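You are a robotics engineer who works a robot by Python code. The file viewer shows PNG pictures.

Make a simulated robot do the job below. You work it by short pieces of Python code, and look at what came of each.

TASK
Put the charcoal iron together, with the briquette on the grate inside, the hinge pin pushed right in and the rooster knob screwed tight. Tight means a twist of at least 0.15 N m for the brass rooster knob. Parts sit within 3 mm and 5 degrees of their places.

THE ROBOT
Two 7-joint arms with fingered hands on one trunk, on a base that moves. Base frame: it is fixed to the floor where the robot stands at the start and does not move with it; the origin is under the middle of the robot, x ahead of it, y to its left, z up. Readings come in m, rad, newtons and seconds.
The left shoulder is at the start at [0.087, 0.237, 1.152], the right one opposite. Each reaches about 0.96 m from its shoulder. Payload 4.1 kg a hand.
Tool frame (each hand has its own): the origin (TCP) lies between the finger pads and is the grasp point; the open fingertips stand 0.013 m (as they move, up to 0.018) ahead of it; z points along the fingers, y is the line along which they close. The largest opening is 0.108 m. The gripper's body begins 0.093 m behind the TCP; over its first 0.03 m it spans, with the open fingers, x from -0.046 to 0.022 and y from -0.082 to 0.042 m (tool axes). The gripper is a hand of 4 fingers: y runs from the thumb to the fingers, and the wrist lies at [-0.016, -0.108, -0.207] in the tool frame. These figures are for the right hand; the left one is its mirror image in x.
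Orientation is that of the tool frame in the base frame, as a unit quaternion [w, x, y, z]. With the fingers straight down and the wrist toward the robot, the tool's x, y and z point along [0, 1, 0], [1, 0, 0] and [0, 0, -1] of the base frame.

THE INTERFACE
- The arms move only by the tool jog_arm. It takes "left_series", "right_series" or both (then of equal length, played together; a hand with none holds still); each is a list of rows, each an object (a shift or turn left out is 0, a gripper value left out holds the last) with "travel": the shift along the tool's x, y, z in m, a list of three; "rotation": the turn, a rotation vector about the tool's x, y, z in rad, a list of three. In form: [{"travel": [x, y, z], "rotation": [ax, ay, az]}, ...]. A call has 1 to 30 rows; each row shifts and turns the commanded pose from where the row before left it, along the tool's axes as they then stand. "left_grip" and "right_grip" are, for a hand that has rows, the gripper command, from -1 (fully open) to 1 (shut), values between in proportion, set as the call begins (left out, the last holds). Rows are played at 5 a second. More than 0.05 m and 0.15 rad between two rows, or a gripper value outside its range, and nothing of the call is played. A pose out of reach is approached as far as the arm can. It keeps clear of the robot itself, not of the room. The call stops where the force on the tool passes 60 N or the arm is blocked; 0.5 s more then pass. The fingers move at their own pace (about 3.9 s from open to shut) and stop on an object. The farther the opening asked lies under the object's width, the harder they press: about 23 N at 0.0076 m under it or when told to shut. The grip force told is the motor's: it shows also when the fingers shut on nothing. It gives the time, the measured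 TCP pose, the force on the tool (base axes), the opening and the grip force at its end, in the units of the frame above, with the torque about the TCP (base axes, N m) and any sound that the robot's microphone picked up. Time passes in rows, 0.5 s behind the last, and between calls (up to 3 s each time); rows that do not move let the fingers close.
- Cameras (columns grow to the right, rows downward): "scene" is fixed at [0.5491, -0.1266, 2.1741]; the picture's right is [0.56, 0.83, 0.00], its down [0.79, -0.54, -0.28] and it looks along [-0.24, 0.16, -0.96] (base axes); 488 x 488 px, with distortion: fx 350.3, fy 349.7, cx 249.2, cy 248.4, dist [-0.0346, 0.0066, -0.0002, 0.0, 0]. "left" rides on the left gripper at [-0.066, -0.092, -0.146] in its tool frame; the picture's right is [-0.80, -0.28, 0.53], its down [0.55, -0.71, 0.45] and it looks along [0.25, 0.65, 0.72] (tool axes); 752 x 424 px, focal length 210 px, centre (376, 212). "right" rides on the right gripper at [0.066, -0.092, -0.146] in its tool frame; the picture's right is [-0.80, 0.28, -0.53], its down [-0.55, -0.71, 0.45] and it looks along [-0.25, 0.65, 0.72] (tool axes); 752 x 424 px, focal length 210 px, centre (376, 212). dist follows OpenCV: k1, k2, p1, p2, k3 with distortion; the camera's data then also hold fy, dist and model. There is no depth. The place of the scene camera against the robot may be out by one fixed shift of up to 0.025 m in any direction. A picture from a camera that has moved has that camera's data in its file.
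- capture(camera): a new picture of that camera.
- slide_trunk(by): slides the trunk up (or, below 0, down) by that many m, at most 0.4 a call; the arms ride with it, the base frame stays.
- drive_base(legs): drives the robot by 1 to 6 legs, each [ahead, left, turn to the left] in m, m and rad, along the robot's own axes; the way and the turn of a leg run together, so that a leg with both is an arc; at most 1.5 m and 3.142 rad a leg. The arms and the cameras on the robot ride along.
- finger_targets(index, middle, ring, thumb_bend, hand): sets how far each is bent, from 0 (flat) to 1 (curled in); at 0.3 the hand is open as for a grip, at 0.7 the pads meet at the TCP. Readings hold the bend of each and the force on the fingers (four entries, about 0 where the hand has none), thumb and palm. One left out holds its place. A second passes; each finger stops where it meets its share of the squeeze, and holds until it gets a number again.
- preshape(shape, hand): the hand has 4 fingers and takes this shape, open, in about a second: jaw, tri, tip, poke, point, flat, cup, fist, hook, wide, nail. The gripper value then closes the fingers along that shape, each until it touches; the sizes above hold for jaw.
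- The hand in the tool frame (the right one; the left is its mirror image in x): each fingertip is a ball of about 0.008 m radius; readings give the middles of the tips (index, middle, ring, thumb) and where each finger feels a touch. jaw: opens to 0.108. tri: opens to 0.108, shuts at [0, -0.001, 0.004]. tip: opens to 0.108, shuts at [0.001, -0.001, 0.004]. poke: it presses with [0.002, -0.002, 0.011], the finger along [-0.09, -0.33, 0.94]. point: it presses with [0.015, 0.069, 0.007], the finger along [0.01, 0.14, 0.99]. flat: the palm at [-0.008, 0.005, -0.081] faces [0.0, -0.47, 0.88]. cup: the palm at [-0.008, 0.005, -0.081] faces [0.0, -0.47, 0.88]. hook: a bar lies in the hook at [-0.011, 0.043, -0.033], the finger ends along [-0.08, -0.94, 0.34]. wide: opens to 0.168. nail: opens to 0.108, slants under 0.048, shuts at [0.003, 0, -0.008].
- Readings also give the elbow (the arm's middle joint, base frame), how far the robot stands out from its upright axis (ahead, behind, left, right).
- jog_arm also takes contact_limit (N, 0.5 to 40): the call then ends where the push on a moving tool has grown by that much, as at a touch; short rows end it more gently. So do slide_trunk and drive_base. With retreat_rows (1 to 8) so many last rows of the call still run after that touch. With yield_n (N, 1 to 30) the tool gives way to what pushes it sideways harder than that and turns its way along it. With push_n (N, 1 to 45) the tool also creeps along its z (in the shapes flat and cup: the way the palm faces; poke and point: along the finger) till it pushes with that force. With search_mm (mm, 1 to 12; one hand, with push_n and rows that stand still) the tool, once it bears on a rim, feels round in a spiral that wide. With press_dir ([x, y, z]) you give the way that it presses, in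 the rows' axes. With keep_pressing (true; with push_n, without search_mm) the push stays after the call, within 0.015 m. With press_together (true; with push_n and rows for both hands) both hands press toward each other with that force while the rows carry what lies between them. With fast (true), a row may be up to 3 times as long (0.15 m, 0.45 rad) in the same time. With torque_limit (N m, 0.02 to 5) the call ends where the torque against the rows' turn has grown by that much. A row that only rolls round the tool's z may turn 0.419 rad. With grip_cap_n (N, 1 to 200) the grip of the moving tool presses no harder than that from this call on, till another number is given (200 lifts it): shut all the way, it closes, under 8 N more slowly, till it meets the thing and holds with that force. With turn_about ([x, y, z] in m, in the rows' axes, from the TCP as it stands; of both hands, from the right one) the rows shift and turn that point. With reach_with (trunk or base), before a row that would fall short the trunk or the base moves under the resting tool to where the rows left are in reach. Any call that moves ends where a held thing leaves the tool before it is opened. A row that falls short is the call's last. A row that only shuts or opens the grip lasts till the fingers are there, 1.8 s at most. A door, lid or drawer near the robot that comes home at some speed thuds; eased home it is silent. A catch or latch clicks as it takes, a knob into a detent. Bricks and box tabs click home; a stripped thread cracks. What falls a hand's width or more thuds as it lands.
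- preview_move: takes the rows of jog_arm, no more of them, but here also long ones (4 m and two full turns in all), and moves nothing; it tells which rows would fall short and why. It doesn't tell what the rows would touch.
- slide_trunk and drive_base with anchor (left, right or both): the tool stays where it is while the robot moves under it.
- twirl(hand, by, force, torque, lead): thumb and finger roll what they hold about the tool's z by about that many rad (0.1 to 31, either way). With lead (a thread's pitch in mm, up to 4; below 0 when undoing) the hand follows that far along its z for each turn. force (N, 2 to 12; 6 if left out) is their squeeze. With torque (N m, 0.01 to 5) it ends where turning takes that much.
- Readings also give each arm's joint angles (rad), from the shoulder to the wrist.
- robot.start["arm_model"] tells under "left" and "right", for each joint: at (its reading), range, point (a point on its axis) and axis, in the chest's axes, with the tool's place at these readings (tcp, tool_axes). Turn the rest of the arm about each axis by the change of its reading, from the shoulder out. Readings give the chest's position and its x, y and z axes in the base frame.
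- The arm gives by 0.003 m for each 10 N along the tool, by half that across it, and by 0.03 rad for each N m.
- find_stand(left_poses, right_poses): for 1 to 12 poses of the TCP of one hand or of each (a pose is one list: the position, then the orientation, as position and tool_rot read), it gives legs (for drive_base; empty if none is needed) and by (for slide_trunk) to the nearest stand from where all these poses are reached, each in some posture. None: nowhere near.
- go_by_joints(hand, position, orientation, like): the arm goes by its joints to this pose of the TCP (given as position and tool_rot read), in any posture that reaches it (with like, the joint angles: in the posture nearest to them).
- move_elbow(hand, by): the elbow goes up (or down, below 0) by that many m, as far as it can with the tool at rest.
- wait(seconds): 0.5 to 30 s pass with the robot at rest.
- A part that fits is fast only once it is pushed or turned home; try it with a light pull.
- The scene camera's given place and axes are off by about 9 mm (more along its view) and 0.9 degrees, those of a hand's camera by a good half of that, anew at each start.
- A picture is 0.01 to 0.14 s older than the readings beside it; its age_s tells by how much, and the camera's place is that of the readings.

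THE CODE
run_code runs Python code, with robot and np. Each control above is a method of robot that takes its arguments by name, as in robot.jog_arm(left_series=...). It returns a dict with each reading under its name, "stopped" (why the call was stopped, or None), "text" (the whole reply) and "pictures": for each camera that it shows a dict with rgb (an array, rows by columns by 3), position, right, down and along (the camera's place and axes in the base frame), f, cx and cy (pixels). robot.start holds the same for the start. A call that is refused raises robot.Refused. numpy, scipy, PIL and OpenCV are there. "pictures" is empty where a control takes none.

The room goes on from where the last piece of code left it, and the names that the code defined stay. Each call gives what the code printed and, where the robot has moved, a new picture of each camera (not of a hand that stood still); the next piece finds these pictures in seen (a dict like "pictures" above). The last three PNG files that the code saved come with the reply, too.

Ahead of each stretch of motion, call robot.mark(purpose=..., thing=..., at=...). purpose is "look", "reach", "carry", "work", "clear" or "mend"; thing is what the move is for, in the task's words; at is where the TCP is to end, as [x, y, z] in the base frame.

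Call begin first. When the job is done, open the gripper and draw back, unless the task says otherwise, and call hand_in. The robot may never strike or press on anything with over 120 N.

Request:
begin()

```text
The code runs in /workdir/runs/start0.
time_s: 0.0
left_position: [0.599, 0.3071, 1.0524]
left_tool_rot: [0.0, 0.707, 0.707, 0.0]
left_ft_force: [0.1, 1.0, -0.5]
left_ft_torque: [0.02, 0.0, 0.01]
left_grip_width: 0.1075
left_gripper_force: 0.1
left_shape: jaw
left_bend: [0.3, 0.3, 0.3, 0.3]
left_finger forces: [0.1, 0.1, 0.1, 0.1, 0.0, 0.0]
left_fingertips: [[-0.009, 0.0608, 0.0037], [0.0093, 0.0609, 0.0047], [0.0281, 0.0621, -0.0003], [0.0066, -0.0612, 0.002]]
left_joint angles: [0.929, 1.306, -0.586, 2.255, 1.127, -1.527, 1.073]
left_elbow: [0.2784, 0.5677, 1.1378]
right_position: [0.5162, -0.2772, 1.0453]
right_tool_rot: [0.0, 0.708, 0.707, -0.001]
right_ft_force: [-0.3, 0.7, 0.6]
right_ft_torque: [0.01, -0.06, 0.01]
right_grip_width: 0.1077
right_gripper_force: 0.0
right_shape: jaw
right_bend: [0.3, 0.3, 0.3, 0.3]
right_finger forces: [0.0, 0.0, 0.0, 0.1, 0.0, 0.1]
right_fingertips: [[0.0089, 0.0614, 0.0034], [-0.0099, 0.0616, 0.0038], [-0.028, 0.0618, 0.0001], [-0.0055, -0.0602, 0.0021]]
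right_joint angles: [0.866, 1.295, -0.323, 2.161, -1.909, 1.653, -2.25]
right_elbow: [0.2714, -0.5743, 1.1312]
trunk travel left (down, up): [-0.65, 0.29]
robot x, y, heading: [0.0013, 0.0003, -0.004]
stands out: [0.681, 0.289, 0.644, 0.654]
chest position: [0.0043, 0.0, 1.1432]
chest axes: [[1.0, 0.0, -0.0035], [0.0, 1.0, 0.0], [0.0035, 0.0, 1.0]]
at 0 s; pictures: scene, right, left
```

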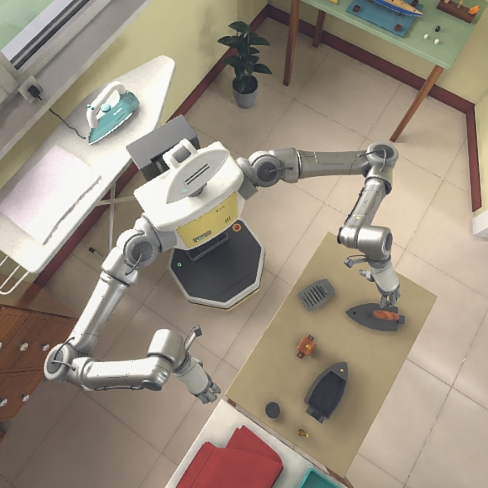

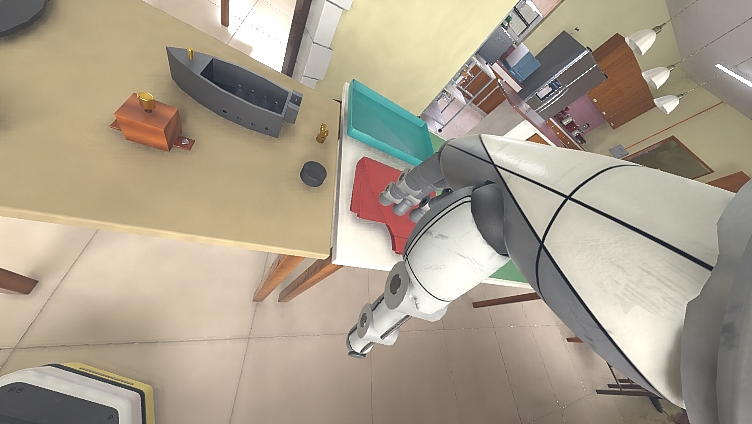

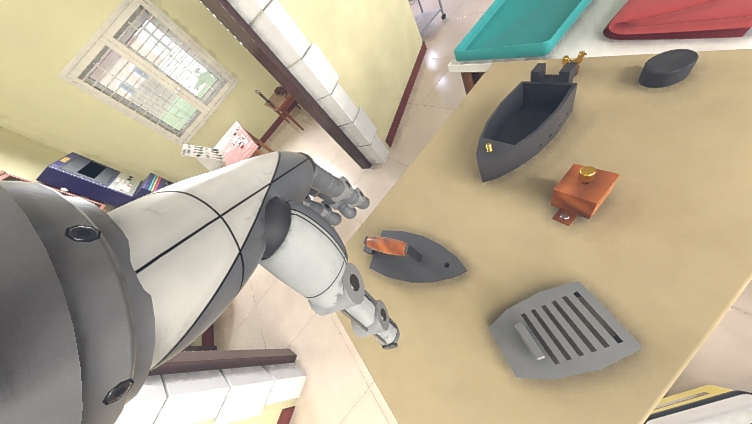

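```python
from PIL import Image
import cv2, os
S=robot.start
print(S.keys())
for k,p in S['pictures'].items():
    print(k,{a:(b if a!='rgb' else b.shape) for a,b in p.items()})
print(S['arm_model'])
def crop(p,box,s,name):
    im=Image.fromarray(p['rgb'] if isinstance(p,dict) else p).crop(box); im=im.resize((im.width*s,im.height*s),Image.BICUBIC); im.save(name)
P=S['pictures']
crop(P['scene'],(240,250,450,470),5,'a.png')
crop(P['right'],(90,20,350,210),5,'b.png')
crop(P['left'],(440,30,720,240),5,'c.png')
```

```text
dict_keys(['stopped', 'text', 'time_s', 'left_position', 'left_tool_rot', 'left_ft_force', 'left_ft_torque', 'left_grip_width', 'left_gripper_force', 'left_shape', 'left_bend', 'left_finger forces', 'left_fingertips', 'left_joint angles', 'left_elbow', 'right_position', 'right_tool_rot', 'right_ft_force', 'right_ft_torque', 'right_grip_width', 'right_gripper_force', 'right_shape', 'right_bend', 'right_finger forces', 'right_fingertips', 'right_joint angles', 'right_elbow', 'trunk travel left (down, up)', 'robot x, y, heading', 'stands out', 'chest position', 'chest axes', 'pictures', 'arm_model'])
scene {'position': array([ 0.5491, -0.1266,  2.1741]), 'right': array([0.5645, 0.8254, 0.    ]), 'down': array([ 0.7912, -0.5411, -0.285 ]), 'along': array([-0.2352,  0.1609, -0.9585]), 'f': 350.3, 'cx': 249.2, 'cy': 248.4, 'fy': 349.7, 'dist': array([-0.0346,  0.0066, -0.0002,  0.    ,  0.    ]), 'model': 'radial', 'age_s': 0.019, 'rgb': (488, 488, 3)}
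right {'position': array([ 0.4261, -0.2112,  1.1904]), 'right': array([ 0.2839, -0.7982,  0.5314]), 'down': array([-0.706 , -0.5489, -0.4474]), 'along': array([ 0.6488, -0.2481, -0.7194]), 'f': 209.7, 'cx': 376.0, 'cy': 212.0, 'age_s': 0.021, 'rgb': (424, 752, 3)}
left {'position': array([0.5068, 0.2452, 1.1978]), 'right': array([-0.2849, -0.797 , -0.5326]), 'down': array([-0.7044,  0.551 , -0.4475]), 'along': array([ 0.65  ,  0.2477, -0.7184]), 'f': 209.7, 'cx': 376.0, 'cy': 212.0, 'age_s': 0.029, 'rgb': (424, 752, 3)}
{'left': {'at': [0.92852, 1.30498, -0.58713, 2.25427, 1.12818, -1.52804, 1.07268], 'range': [[-1.15192, 2.96706], [-0.40143, 2.56563], [-2.56563, 2.56563], [0.03491, 2.51327], [-2.86234, 2.86234], [-2.00713, 2.00713], [-3.00197, 3.00197]], 'point': [[0.066, 0.1657, 0.0005], [0.0833, 0.2367, 0.0089], [0.1327, 0.3402, 0.0025], [0.2753, 0.5692, -0.0035], [0.346, 0.4906, 0.0278], [0.4824, 0.3247, 0.12], [0.5158, 0.3247, 0.0763]], 'axis': [[0.001, -0.9553, -0.2955], [0.5964, -0.2366, 0.7671], [-0.4295, -0.9013, 0.0559], [0.2342, -0.1709, -0.9571], [-0.4051, 0.8777, -0.2559], [-0.6983, -0.4777, -0.5331], [-0.6069, 0.0003, 0.7947]], 'slides': [False, False, False, False, False, False, False], 'tcp': [0.592, 0.3085, -0.0862], 'tool_axes': [[0.0002, 1.0, -0.0002], [1.0, -0.0002, 0.0064], [0.0064, -0.0002, -1.0]]}, 'right': {'at': [0.86621, 1.29451, -0.32376, 2.16054, -1.91009, 1.65352, -2.24903], 'range': [[-1.15192, 2.96706], [-0.40143, 2.56563], [-2.56563, 2.56563], [0.03491, 2.51327], [-2.86234, 2.86234], [-2.00713, 2.00713], [-3.00197, 3.00197]], 'point': [[0.066, -0.1657, 0.0005], [0.0825, -0.237, 0.0079], [0.1302, -0.341, -0.0022], [0.2673, -0.5733, -0.0107], [0.3397, -0.5093, 0.0424], [0.3996, -0.2942, 0.1115], [0.433, -0.2942, 0.0678]], 'axis': [[-0.001, -0.9553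, 0.2955], [-0.6452, -0.2251, -0.7301], [0.4155, -0.9054, -0.0879], [-0.4027, -0.2697, 0.8747], [0.4468, 0.7761, 0.445], [-0.6193, 0.6273, -0.4722], [0.6065, 0.0003, -0.7951]], 'slides': [False, False, False, False, False, False, False], 'tcp': [0.509, -0.2779, -0.0948], 'tool_axes': [[-0.0004, 1.0, 0.0001], [1.0, 0.0004, 0.0058], [0.0058, 0.0001, -1.0]]}}
at 0 s; pictures: a.png, b.png, c.png
```

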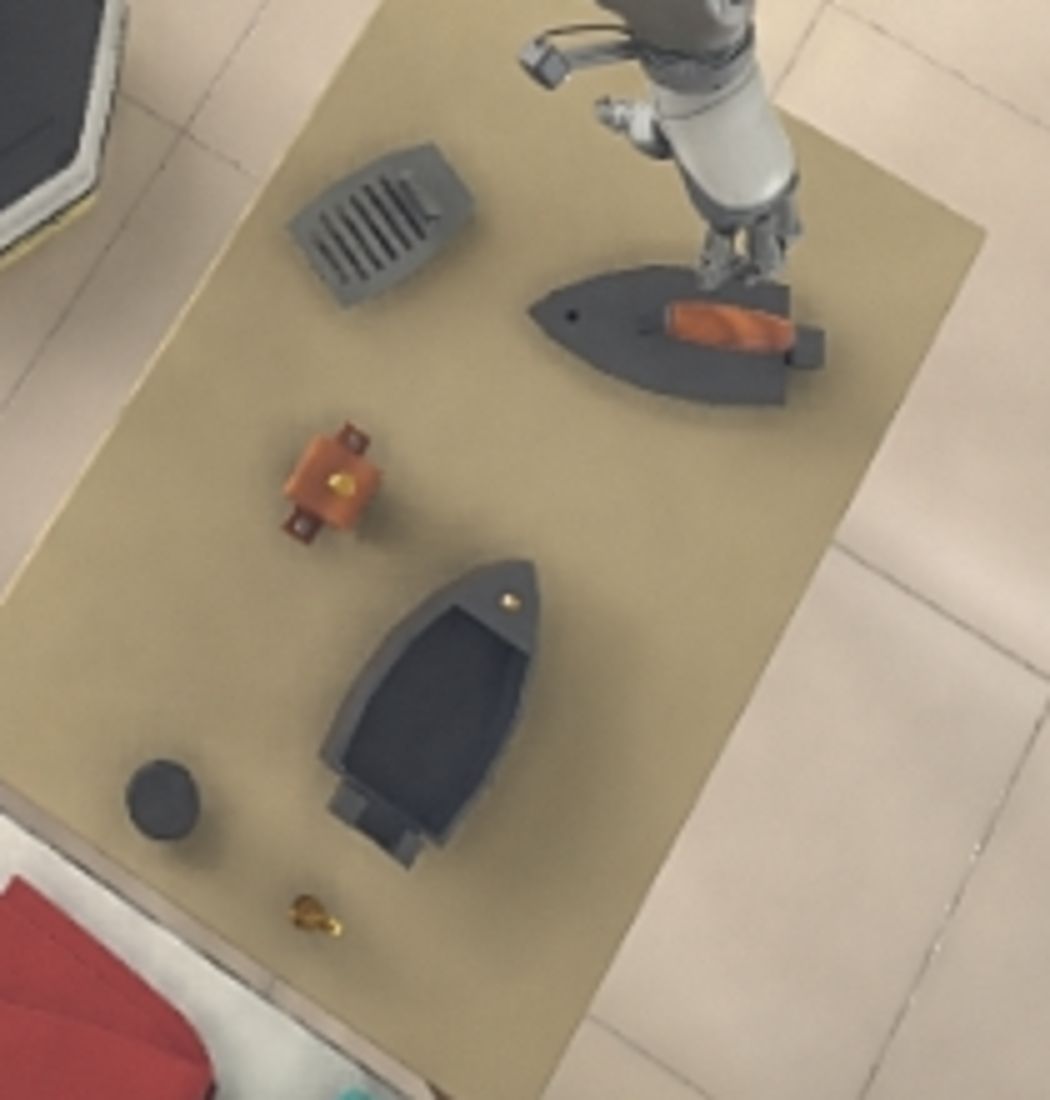

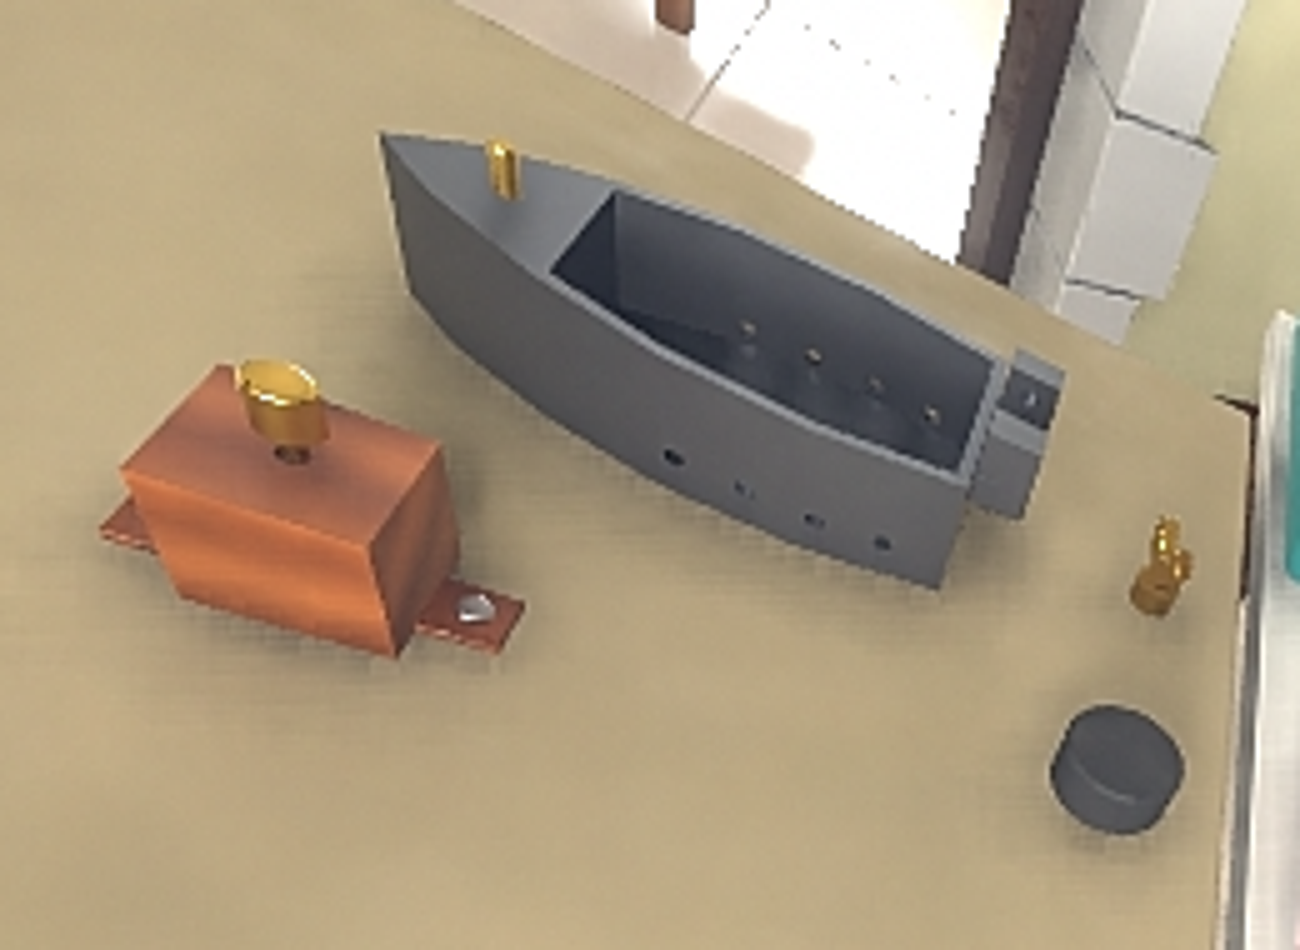

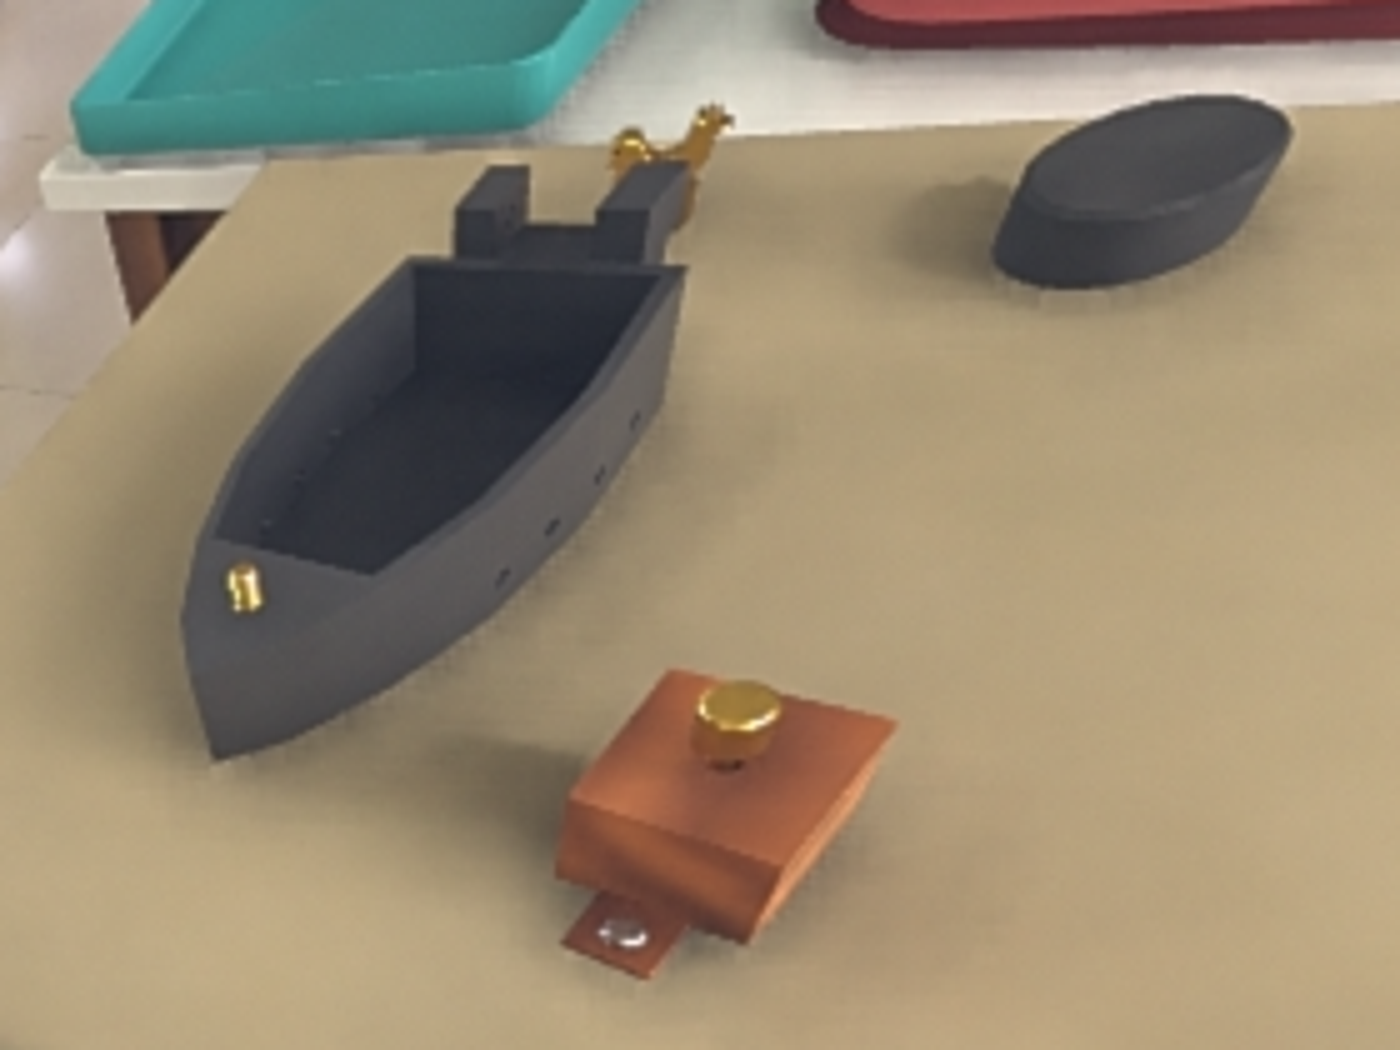

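```python
crop(P['left'],(475,265,655,395),7,'a.png')
crop(P['left'],(350,215,480,300),9,'b.png')
crop(P['right'],(270,75,340,195),9,'c.png')
```

```text
at 0 s; pictures: a.png, b.png, c.png
```

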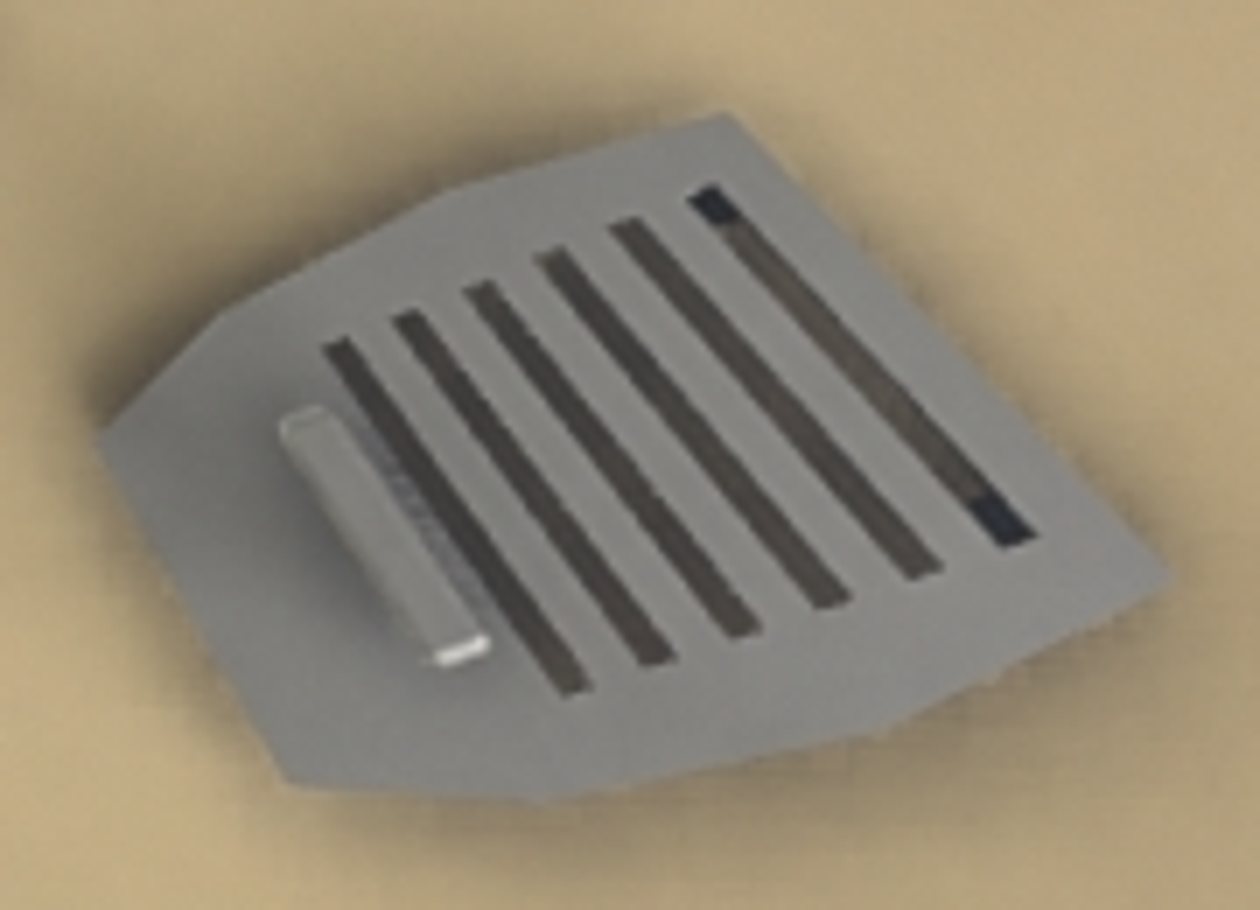

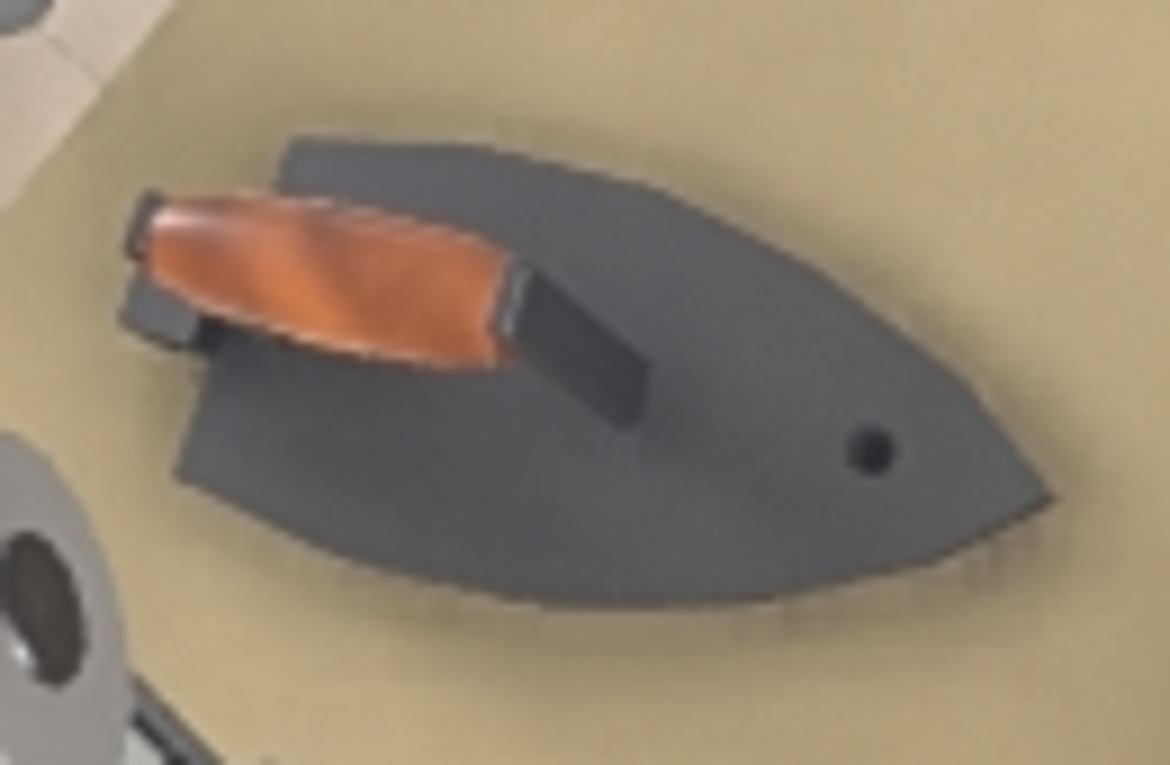

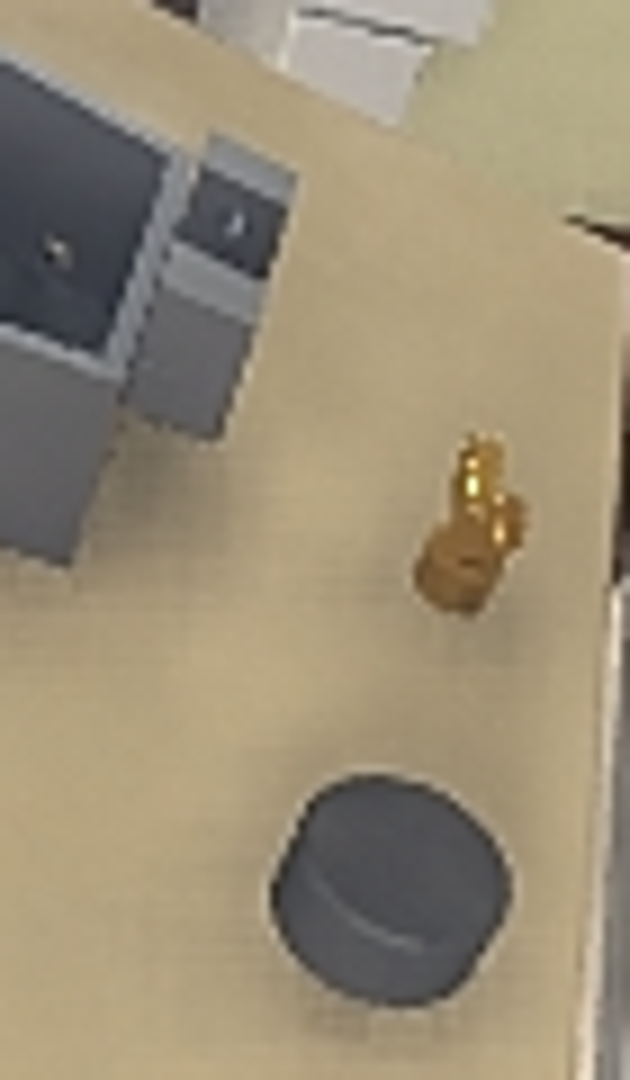

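```python
from scipy.spatial.transform import Rotation as Rot
from scipy.optimize import least_squares
np.set_printoptions(precision=4,suppress=True,linewidth=150)
def ray(p,uv):
    u,v=uv
    x=(u-p['cx'])/p['f']; y=(v-p['cy'])/p.get('fy',p['f'])
    if 'dist' in p:
        K=np.array([[p['f'],0,p['cx']],[0,p['fy'],p['cy']],[0,0,1]])
        x,y=cv2.undistortPoints(np.array([[[u,v]]],float),K,np.array(p['dist'],float))[0,0]
    d=x*np.array(p['right'])+y*np.array(p['down'])+np.array(p['along'])
    return np.array(p['position'],float),d/np.linalg.norm(d)
def proj(p,X):
    X=np.atleast_2d(X)-np.array(p['position'])
    z=X@np.array(p['along']); x=X@np.array(p['right'])/z; y=X@np.array(p['down'])/z
    if 'dist' in p:
        k1,k2,p1,p2,k3=p['dist']; r2=x*x+y*y; g=1+k1*r2+k2*r2*r2
        x,y=x*g+2*p1*x*y+p2*(r2+2*x*x), y*g+p1*(r2+2*y*y)+2*p2*x*y
    return np.squeeze(np.c_[x*p['f']+p['cx'],y*p.get('fy',p['f'])+p['cy']])
def onz(p,uv,z):
    o,d=ray(p,uv); return o+d*(z-o[2])/d[2]
def tri(obs):
    A=np.zeros((3,3));b=np.zeros(3)
    for p,uv in obs:
        o,d=ray(p,uv); M=np.eye(3)-np.outer(d,d); A+=M;b+=M@o
    X=np.linalg.solve(A,b)
    X=least_squares(lambda X:np.concatenate([proj(p,X)-np.array(uv) for p,uv in obs]),X).x
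    return X,[np.round(proj(p,X)-np.array(uv),1) for p,uv in obs]
def cc(box,s): return lambda x,y:(box[0]+x/s,box[1]+y/s)
r=cc((90,20),5); l=cc((440,30),5); s_=cc((240,250),5); lg=cc((475,265),7); ll=cc((350,215),9)
pts={
'studtop':dict(right=r(501,145),left=l(243,572),scene=s_(511,600)),
'studbase':dict(right=r(508,195),left=l(247,607)),
'nosebot':dict(right=r(410,293),left=l(217,762)),
'nosetop':dict(right=r(381,132),scene=s_(531,562)),
'cavFn':dict(right=r(551,272),left=l(373,575),scene=s_(456,605)),
'cavFf':dict(right=r(616,190),left=l(212,538),scene=s_(529,655)),
'backn':dict(right=r(965,483),left=l(686,266),scene=s_(320,757)),
'backf':dict(right=r(1003,355),left=l(408,256),scene=s_(443,846)),
'pinhead':dict(right=r(277,380),left=l(739,704),scene=s_(342,484)),
'blk1':dict(right=r(121,467),left=l(781,868),scene=s_(319,433)),
'blk2':dict(right=r(222,366),left=l(569,798),scene=s_(383,473)),
'blk3':dict(right=r(443,443),left=l(671,670),scene=s_(349,531)),
'blk4':dict(right=r(369,546),left=l(898,719),scene=s_(286,490)),
'blkb1':dict(right=r(181,597),left=l(748,943)),
'briq':dict(right=r(1124,754),left=l(1155,155),scene=s_(164,800)),
'gr1':dict(left=lg(730,112),scene=s_(345,307)),
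'gr2':dict(left=lg(1172,577),scene=s_(289,226)),
'gr3':dict(left=lg(290,783),scene=s_(433,143)),
'gr4':dict(left=lg(96,438),scene=s_(475,205)),
'lidnose':dict(left=ll(1055,497),scene=s_(528,312)),
'lidhole':dict(left=ll(872,451),scene=s_(572,316)),
'lidb1':dict(left=ll(292,138),scene=s_(785,405)),
'lidb2':dict(left=ll(177,475),scene=s_(790,286)),
}
for k,o in pts.items():
    print(k,*tri([(P[c],uv) for c,uv in o.items()]))
    if len(o)==3: print('    hands only',*tri([(P[c],uv) for c,uv in o.items() if c!='scene']))
```

```text
studtop [0.7751 0.1136 0.8809] [array([1.1, 0.1]), array([-0.7, -0.4]), array([-0.4, -3.2])]
    hands only [0.7731 0.1136 0.8815] [array([ 0., -0.]), array([0., 0.])]
studbase [0.7743 0.1143 0.8626] [array([-0.1,  0.1]), array([-0. , -0.1])]
nosebot [0.7606 0.1449 0.8051] [array([ 0.4, -0.5]), array([0.3, 0.6])]
nosetop [0.7671 0.1497 0.861 ] [array([ 1.4, -0.2]), array([ 0.7, -3.7])]
cavFn [0.7562 0.0814 0.8632] [array([1.3, 0. ]), array([-0.9, -0.3]), array([-1. , -3.6])]
    hands only [0.7538 0.0815 0.8641] [array([ 0.1, -0.1]), array([0. , 0.1])]
cavFf [0.8141 0.1036 0.8628] [array([1.3, 0.2]), array([-1. , -0.4]), array([-0.7, -3.3])]
    hands only [0.8108 0.1035 0.864 ] [array([-0.,  0.]), array([-0., -0.])]
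backn [ 0.7936 -0.0572  0.8614] [array([0.1, 1. ]), array([-0.2, -0.7]), array([ 1.2, -1.2])]
    hands only [ 0.7926 -0.0562  0.8622] [array([-0.5,  0.5]), array([-0.3, -0.5])]
backf [ 0.8804 -0.024   0.8629] [array([1.1, 1. ]), array([-1.4, -0.9]), array([-0.5, -2.7])]
    hands only [ 0.8752 -0.0225  0.865 ] [array([-0.5,  0.5]), array([-0.3, -0.5])]
pinhead [0.6428 0.0642 0.8792] [array([ 1.4, -0.8]), array([0. , 0.5]), array([-0.5, -3.6])]
    hands only [0.642  0.0645 0.8793] [array([ 0.7, -0.8]), array([0.4, 0.9])]
blk1 [0.6089 0.0789 0.8534] [array([ 1.6, -1.2]), array([0.5, 1.1]), array([ 0.7, -3.4])]
    hands only [0.6085 0.0792 0.8534] [array([ 1. , -1.2]), array([0.5, 1.5])]
blk2 [0.6545 0.0965 0.8535] [array([ 1.5, -0.9]), array([-0. ,  0.6]), array([-0.8, -3.7])]
    hands only [0.6535 0.0966 0.8536] [array([ 0.7, -0.8]), array([0.4, 1. ])]
blk3 [0.6745 0.0504 0.8524] [array([ 1. , -0.2]), array([-0.4, -0.1]), array([-0.8, -3.2])]
    hands only [0.6735 0.0507 0.8527] [array([ 0.2, -0.2]), array([0.1, 0.3])]
blk4 [0.6288 0.0318 0.8526] [array([ 1.4, -0.9]), array([0.2, 0.7]), array([ 0.2, -2.7])]
    hands only [0.6283 0.0322 0.8528] [array([ 0.8, -1. ]), array([0.4, 1. ])]
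blkb1 [0.6083 0.078  0.8043] [array([ 1.3, -1.6]), array([0.6, 1.9])]
briq [ 0.7547 -0.1695  0.8242] [array([0.7, 0.2]), array([-0.6, -0.4]), array([-0.9, -1.7])]
    hands only [ 0.7531 -0.1682  0.8251] [array([-0.1,  0.1]), array([-0. , -0.1])]
gr1 [0.5475 0.1481 0.8077] [array([-0.3, -0.4]), array([-1.5, -1.3])]
gr2 [0.4692 0.1517 0.814 ] [array([-0.1, -0.6]), array([-1.4, -2.4])]
gr3 [0.4821 0.2843 0.8169] [array([-0.1, -0.6]), array([-1.2, -2.1])]
gr4 [0.5431 0.286  0.7864] [array([-0.5, -0.3]), array([-1.5, -0.8])]
lidnose [0.6359 0.2671 0.7809] [array([-0.7, -0.2]), array([-1.7, -0.1])]
lidhole [0.6601 0.2939 0.786 ] [array([-0.5, -0. ]), array([-1. ,  0.1])]
lidb1 [0.8087 0.387  0.795 ] [array([-0.2,  0.1]), array([-0.2,  0.2])]
lidb2 [0.7425 0.4546 0.7872] [array([-0.1,  0. ]), array([-0.1,  0.1])]
at 0 s; pictures: none, as the robot has not moved
```

```python
import copy
def corr(p,x):
    # x: 3 shift (camera axes), 3 rotvec (camera axes)
    R=np.c_[p['right'],p['down'],p['along']]
    u,_,vt=np.linalg.svd(R); R=u@vt
    q=dict(p); q['position']=np.array(p['position'])+R@x[:3]
    R2=R@Rot.from_rotvec(x[3:6]).as_matrix()
    q['right'],q['down'],q['along']=R2.T
    return q
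PICS={'scene':('scene',P['scene']),'right':('right',P['right']),'left':('left',P['left'])}
CAL={c:np.zeros(6) for c in ('scene','right','left')}
def cam(n): c,p=PICS[n]; return corr(p,CAL[c])
def BA(pts,same_z=(),extra=None,verbose=True):
    names=list(pts); X0=[tri([(cam(c),uv) for c,uv in pts[k].items()])[0] for k in names]
    cs=['scene','right','left']
    def unpack(v): return {c:v[6*i:6*i+6] for i,c in enumerate(cs)},{k:v[18+3*i:21+3*i] for i,k in enumerate(names)}
    def f(v):
        C,X=unpack(v); res=[]
        cams={n:corr(p,C[c]) for n,(c,p) in PICS.items()}
        for k in names:
            for n,uv in pts[k].items(): res+=list((proj(cams[n],X[k])-uv)/0.4)
        res+=list(C['scene']/np.array([.014,.014,.018,.01,.01,.01]))
        for c in cs[1:]: res+=list(C[c]/np.array([.003,.003,.004,.006,.006,.006]))
        for g in same_z:
            zs=np.array([X[k][2] for k in g]); res+=list((zs-zs.mean())/0.0003)
        if extra: res+=list(extra(C,X))
        return np.array(res)
    o=least_squares(f,np.r_[np.concatenate([CAL[c] for c in cs]),np.ravel(X0)],loss='soft_l1',x_scale=0.01)
    C,X=unpack(o.x); CAL.update(C)
    cov=np.linalg.inv(o.jac.T@o.jac); sd=np.sqrt(np.diag(cov))
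    for i,c in enumerate(cs): print(c,C[c],'sd',sd[6*i:6*i+6])
    if verbose:
        for i,k in enumerate(names): print(k,X[k],'sd',sd[18+3*i:21+3*i],{n:tuple(np.round(proj(cam(n),X[k])-uv,1).tolist()) for n,uv in pts[k].items()})
    return X
SZ=[['studbase','nosetop','cavFn','cavFf','backn','backf'],['blk1','blk2','blk3','blk4'],['gr1','gr2','gr3','gr4'],['lidnose','lidhole','lidb1','lidb2'],['nosebot','blkb1']]
X=BA(pts,SZ)
def Rdown(deg):
    a=np.radians(deg); y=np.array([np.cos(a),np.sin(a),0]); z=np.array([0,0,-1.]); return np.c_[np.cross(y,z),y,z]
def quat(R): q=Rot.from_matrix(R).as_quat(); return [float(q[3]),float(q[0]),float(q[1]),float(q[2])]
def Rq(q): return Rot.from_quat([q[1],q[2],q[3],q[0]]).as_matrix()
def pose(p,R): return [float(a) for a in p]+quat(R)
for nm,L in dict(grate=[pose([.515,.26,.835],Rdown(-90)),pose([.79,.07,.845],Rdown(-70)),pose([.79,.07,.93],Rdown(-70))],
   lidA=[pose([.73,.37,.86],Rdown(137)),pose([.82,.01,.92],Rdown(20))],
   lidB=[pose([.73,.37,.86],Rdown(-43)),pose([.82,.01,.92],Rdown(-160))]).items():
    print(nm,robot.find_stand(left_poses=L))
```

```text
scene [ 0.0094 -0.007  -0.0063  0.0037 -0.0118 -0.0001] sd [0.0113 0.0103 0.0115 0.0076 0.0082 0.0056]
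right [-0.0016  0.0008  0.0061  0.0004 -0.0015  0.0067] sd [0.0032 0.0028 0.0071 0.0046 0.005  0.0049]
left [-0.0006 -0.0013 -0.0069 -0.0024 -0.0037  0.0023] sd [0.0029 0.0029 0.0075 0.0046 0.0057 0.0043]
studtop [0.7747 0.1109 0.8804] sd [0.0079 0.0031 0.0083] {'right': (-0.1, 0.0), 'left': (0.1, -0.0), 'scene': (0.2, 0.3)}
studbase [0.7757 0.1113 0.8629] sd [0.0079 0.0032 0.0085] {'right': (-0.2, -0.4), 'left': (0.2, -0.8)}
nosebot [0.7625 0.1429 0.8039] sd [0.0079 0.0034 0.0091] {'right': (0.1, -0.3), 'left': (0.2, 0.1)}
nosetop [0.7636 0.1435 0.8632] sd [0.0078 0.0035 0.0085] {'right': (0.1, 0.1), 'scene': (0.3, -0.4)}
cavFn [0.7552 0.0787 0.8631] sd [0.0077 0.003  0.0085] {'right': (0.1, 0.1), 'left': (-0.2, -0.0), 'scene': (-0.4, -0.3)}
cavFf [0.8127 0.101  0.8631] sd [0.0083 0.0032 0.0085] {'right': (-0.0, -0.1), 'left': (0.0, -0.1), 'scene': (-0.1, -0.0)}
backn [ 0.791  -0.0586  0.8632] sd [0.0081 0.0032 0.0085] {'right': (-0.5, 0.3), 'left': (0.1, -0.1), 'scene': (1.8, 1.4)}
backf [ 0.877  -0.0257  0.8633] sd [0.0091 0.0032 0.0085] {'right': (0.3, 0.7), 'left': (-0.4, 0.3), 'scene': (-0.3, -0.1)}
pinhead [0.6422 0.0607 0.8791] sd [0.0065 0.0028 0.0082] {'right': (0.0, 0.0), 'left': (-0.0, -0.0), 'scene': (0.0, -0.2)}
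blk1 [0.6086 0.0754 0.8531] sd [0.0062 0.0029 0.0085] {'right': (0.0, 0.1), 'left': (0.0, 0.0), 'scene': (1.3, 0.1)}
blk2 [0.6542 0.0933 0.853 ] sd [0.0066 0.003  0.0085] {'right': (0.1, -0.1), 'left': (0.0, -0.0), 'scene': (-0.1, -0.2)}
blk3 [0.6735 0.0474 0.853 ] sd [0.0068 0.0028 0.0085] {'right': (-0.3, 0.1), 'left': (-0.1, -0.5), 'scene': (-0.2, 0.0)}
blk4 [0.6278 0.0286 0.8531] sd [0.0064 0.0028 0.0085] {'right': (0.0, 0.1), 'left': (0.1, 0.1), 'scene': (0.7, 0.5)}
blkb1 [0.6083 0.0749 0.8039] sd [0.0063 0.003  0.0091] {'right': (0.2, -0.1), 'left': (0.0, 0.6)}
briq [ 0.7504 -0.1689  0.8278] sd [0.0079 0.0037 0.0091] {'right': (0.0, -0.1), 'left': (0.0, 0.1), 'scene': (-0.1, 0.1)}
gr1 [0.5428 0.1496 0.8187] sd [0.0058 0.0033 0.0096] {'left': (0.0, 0.0), 'scene': (0.1, 0.1)}
gr2 [0.4653 0.1516 0.8187] sd [0.0053 0.0033 0.0096] {'left': (-0.0, -0.1), 'scene': (-0.2, -0.4)}
gr3 [0.4777 0.2848 0.8187] sd [0.0054 0.0043 0.0096] {'left': (-0.0, -0.0), 'scene': (-0.1, -0.1)}
gr4 [0.5366 0.2829 0.8187] sd [0.0058 0.0043 0.0096] {'left': (0.1, -0.0), 'scene': (0.3, -0.1)}
lidnose [0.6225 0.2647 0.817 ] sd [0.0066 0.0042 0.0096] {'left': (-0.1, -0.2), 'scene': (-0.4, -0.6)}
lidhole [0.6467 0.2903 0.817 ] sd [0.0068 0.0044 0.0096] {'left': (-0.0, -0.0), 'scene': (-0.0, -0.0)}
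lidb1 [0.7926 0.3814 0.817 ] sd [0.0085 0.0057 0.0096] {'left': (-0.0, 0.2), 'scene': (-0.0, 0.3)}
lidb2 [0.7253 0.4433 0.817 ] sd [0.0078 0.0064 0.0096] {'left': (-0.2, 0.1), 'scene': (-0.3, 0.3)}
grate {'stopped': None, 'text': 'legs: [[0.15, 0.0, 0.0]]\nby: 0.0', 'legs': [[0.15, 0.0, 0.0]], 'by': 0.0, 'pictures': {}}
lidA {'stopped': None, 'text': 'legs: [[0.15, 0.0, 0.0]]\nby: 0.0', 'legs': [[0.15, 0.0, 0.0]], 'by': 0.0, 'pictures': {}}
lidB {'stopped': None, 'text': 'legs: [[0.3, 0.0, 0.0]]\nby: 0.0', 'legs': [[0.3, 0.0, 0.0]], 'by': 0.0, 'pictures': {}}
at 0 s; pictures: scene
```

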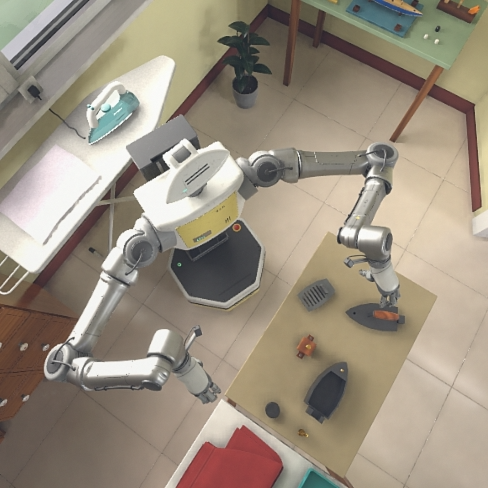

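```python
for n,uv in [('scene',(329,232)),('scene',(226,393)),('scene',(437,297)),('right',(0,207)),('right',(330,254)),('left',(752,283)),('left',(640,424))]:
    print('table',n,onz(cam(n),uv,0.804))
for n,uv in [('right',(258,300)),('right',(283,300)),('right',(33,288)),('right',(225,25))]:
    print('leg',n,onz(cam(n),uv,0.0))
for z in (0.05,0.15,0.25,0.35):
    print(z,onz(cam('scene'),(234,309),z),onz(cam('scene'),(262,272),z),onz(cam('right'),(150,387),z),onz(cam('right'),(75,363),z),onz(cam('left'),(713,386),z))
crop(P['scene'],(130,130,330,330),5,'a.png')
AM=S['arm_model']
def fk(hand,q,full=False):
    m=AM[hand]; R=np.eye(3); t=np.zeros(3); pts=[]
    for i in range(7):
        a=np.array(m['axis'][i]); a=a/np.linalg.norm(a); p=np.array(m['point'][i])
        pts.append(R@p+t)
        Ri=Rot.from_rotvec(a*(q[i]-m['at'][i])).as_matrix()
        t=R@(p-Ri@p)+t; R=R@Ri
    T=np.array(m['tool_axes']).T
    out=(R@np.array(m['tcp'])+t,R@T)
    return out+(np.array(pts),) if full else out
def ik(hand,p,R,chest,q0,w=0.02):
    m=AM[hand]; lo,hi=np.array(m['range']).T
    def f(q):
        a,B=fk(hand,q); return np.r_[(a+chest-p)*10,Rot.from_matrix(B@R.T).as_rotvec()*2,w*(q-q0)]
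    o=least_squares(f,np.clip(q0,lo+.06,hi-.06),bounds=(lo+.05,hi-.05))
    return o.x,np.linalg.norm(o.fun[:3])/10,np.linalg.norm(o.fun[3:6])/2
for dx in (0.1,0.15,0.2):
  for dz in (0,0.1):
    ch=np.array([0.004+dx,0,1.143+dz]); print('dx',dx,'dz',dz)
    q=np.array(S['left_joint angles'])
    for p,a in [([.515,.26,.835],-45),([.515,.26,.835],-90),([.79,.07,.845],-70),([.78,.2,.95],0),([.73,.37,.95],70),([.73,.37,.87],137),([.82,.01,.92],20)]:
        q,e1,e2=ik('left',np.array(p),Rdown(a),ch,q); print('  ',p,a,q.round(2),round(e1,4),round(e2,3))
```

```text
table scene [0.3264 0.4189 0.804 ]
table scene [ 0.61   -0.2784  0.804 ]
table scene [0.7842 0.6051 0.804 ]
table right [0.4666 0.0654 0.804 ]
table right [ 0.6122 -0.2857  0.804 ]
table left [0.4818 0.0279 0.804 ]
table left [0.412 0.202 0.804]
leg right [ 0.6196 -0.2349  0.    ]
leg right [ 0.6647 -0.3353  0.    ]
leg right [0.3842 0.3775 0.    ]
leg right [2.2607 1.1743 0.    ]
0.05 [ 0.2706 -0.0664  0.05  ] [0.1774 0.2045 0.05  ] [ 0.2628 -0.0999  0.05  ] [0.2633 0.1115 0.05  ] [ 0.271  -0.0925  0.05  ]
0.15 [ 0.2838 -0.0687  0.15  ] [0.1949 0.1894 0.15  ] [ 0.2774 -0.1098  0.15  ] [0.2779 0.083  0.15  ] [ 0.2911 -0.0634  0.15  ]
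0.25 [ 0.2969 -0.0711  0.25  ] [0.2124 0.1744 0.25  ] [ 0.2921 -0.1197  0.25  ] [0.2925 0.0545 0.25  ] [ 0.3113 -0.0343  0.25  ]
0.35 [ 0.31   -0.0734  0.35  ] [0.2299 0.1594 0.35  ] [ 0.3067 -0.1295  0.35  ] [0.3071 0.026  0.35  ] [ 0.3314 -0.0052  0.35  ]
dx 0.1 dz 0
   [0.515, 0.26, 0.835] -45 [ 0.1   0.35  0.13  2.46  0.95 -1.96 -0.21] 0.0209 0.089
   [0.515, 0.26, 0.835] -90 [ 0.17  0.57  0.09  2.37  1.46 -1.96 -0.65] 0.0 0.0
   [0.79, 0.07, 0.845] -70 [ 0.79  0.26 -0.3   1.56  0.93 -1.61 -0.49] 0.0 0.0
   [0.78, 0.2, 0.95] 0 [ 0.75  0.2  -0.14  1.88  0.16 -1.94  0.38] 0.0 0.0
   [0.73, 0.37, 0.95] 70 [ 0.85 -0.06  0.37  1.66 -0.89 -1.96  0.65] 0.0 0.0
   [0.73, 0.37, 0.87] 137 [ 1.17 -0.19  1.09  1.06 -1.5  -1.96  1.76] 0.0 0.0
   [0.82, 0.01, 0.92] 20 [ 0.92 -0.35 -0.04  1.33 -0.56 -1.71  0.64] 0.0 0.0
dx 0.1 dz 0.1
   [0.515, 0.26, 0.835] -45 [ 0.16  1.28 -0.87  2.4   0.55 -0.75  0.48] 0.0 0.0
   [0.515, 0.26, 0.835] -90 [ 0.36  1.26 -0.78  2.26  1.51 -0.92 -0.75] 0.0 0.0
   [0.79, 0.07, 0.845] -70 [ 0.9   0.59 -0.93  1.48  1.28 -1.   -0.38] 0.0 0.0
   [0.78, 0.2, 0.95] 0 [ 0.66  0.59 -0.58  1.89  0.43 -1.57  0.84] 0.0 0.0
   [0.73, 0.37, 0.95] 70 [ 0.84  0.99 -0.95  1.92  0.71 -1.96  2.13] 0.0 0.0
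   [0.73, 0.37, 0.87] 137 [ 1.14  0.77 -1.32  1.21  1.43 -1.96  2.95] 0.0169 0.122
   [0.82, 0.01, 0.92] 20 [ 1.43  0.48 -1.65  1.56  0.84 -1.35  1.93] 0.0 0.0
dx 0.15 dz 0
   [0.515, 0.26, 0.835] -45 [ 0.03  0.39  0.21  2.46  1.13 -1.96 -0.2 ] 0.0416 0.204
   [0.515, 0.26, 0.835] -90 [ 0.05  0.8   0.03  2.46  1.58 -1.71 -0.62] 0.0061 0.036
   [0.79, 0.07, 0.845] -70 [ 0.71  0.37 -0.41  1.78  1.   -1.57 -0.33] 0.0 0.0
   [0.78, 0.2, 0.95] 0 [ 0.7   0.47 -0.35  2.11  0.43 -1.96  0.73] 0.0 0.0
   [0.73, 0.37, 0.95] 70 [ 1.14  1.25 -1.14  2.19  1.07 -1.96  2.32] 0.0001 0.0
   [0.73, 0.37, 0.87] 137 [ 1.96  0.74 -2.52  1.6   2.29 -1.31  2.95] 0.0053 0.07
   [0.82, 0.01, 0.92] 20 [ 2.14  0.41 -2.31  1.85  1.28 -0.84  2.31] 0.0 0.0
dx 0.15 dz 0.1
   [0.515, 0.26, 0.835] -45 [ 0.2   1.42 -1.13  2.46  0.23 -0.63  0.76] 0.0001 0.0
   [0.515, 0.26, 0.835] -90 [ 0.49  1.43 -1.11  2.39  1.42 -0.66 -0.66] 0.0001 0.001
   [0.79, 0.07, 0.845] -70 [ 0.93  0.73 -1.14  1.7   1.26 -0.85 -0.17] 0.0 0.0
   [0.78, 0.2, 0.95] 0 [ 0.68  0.8  -0.78  2.09  0.51 -1.53  1.09] 0.0 0.0
   [0.73, 0.37, 0.95] 70 [ 0.83  1.11 -1.03  2.11  0.78 -1.96  2.27] 0.0 0.0
   [0.73, 0.37, 0.87] 137 [ 1.08  0.89 -1.29  1.42  1.47 -1.96  2.95] 0.027 0.221
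   [0.82, 0.01, 0.92] 20 [ 1.41  0.52 -1.64  1.75  0.79 -1.45  2.04] 0.0 0.0
dx 0.2 dz 0
   [0.515, 0.26, 0.835] -45 [-0.24  1.1   0.01  2.46  1.5  -1.14 -0.17] 0.0558 0.318
   [0.515, 0.26, 0.835] -90 [-0.04  1.09 -0.05  2.46  1.76 -1.4  -0.72] 0.0228 0.139
   [0.79, 0.07, 0.845] -70 [ 0.67  0.51 -0.54  1.98  1.06 -1.49 -0.16] 0.0 0.0
   [0.78, 0.2, 0.95] 0 [ 0.67  0.65 -0.47  2.3   0.57 -1.96  0.96] 0.0 0.0
   [0.73, 0.37, 0.95] 70 [ 1.13  1.35 -1.17  2.37  1.12 -1.96  2.43] 0.0 0.0
   [0.73, 0.37, 0.87] 137 [ 1.99  0.82 -2.52  1.74  2.27 -1.29  2.95] 0.011 0.148
   [0.82, 0.01, 0.92] 20 [ 2.16  0.46 -2.26  2.02  1.2  -0.93  2.44] 0.0 0.0
dx 0.2 dz 0.1
   [0.515, 0.26, 0.835] -45 [ 0.53  1.54 -1.7   2.46 -0.32 -0.54  1.27] 0.0002 0.001
   [0.515, 0.26, 0.835] -90 [ 1.25  1.45 -2.31  2.2  -0.64  0.13  1.25] 0.0 0.0
   [0.79, 0.07, 0.845] -70 [ 1.51  0.79 -2.19  1.66 -0.15  0.06  1.67] 0.0 0.0
   [0.78, 0.2, 0.95] 0 [ 1.8   1.05 -2.36  2.25  0.41 -0.86  2.18] 0.0 0.0
   [0.73, 0.37, 0.95] 70 [ 1.85  1.16 -2.4   2.31  1.03 -1.3   2.82] 0.0 0.0
   [0.73, 0.37, 0.87] 137 [ 1.79  0.72 -2.52  1.62  2.26 -1.17  2.95] 0.012 0.163
   [0.82, 0.01, 0.92] 20 [ 1.98  0.35 -2.33  1.93  1.01 -0.93  2.6 ] 0.0 0.0
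at 0 s; pictures: a.png
```

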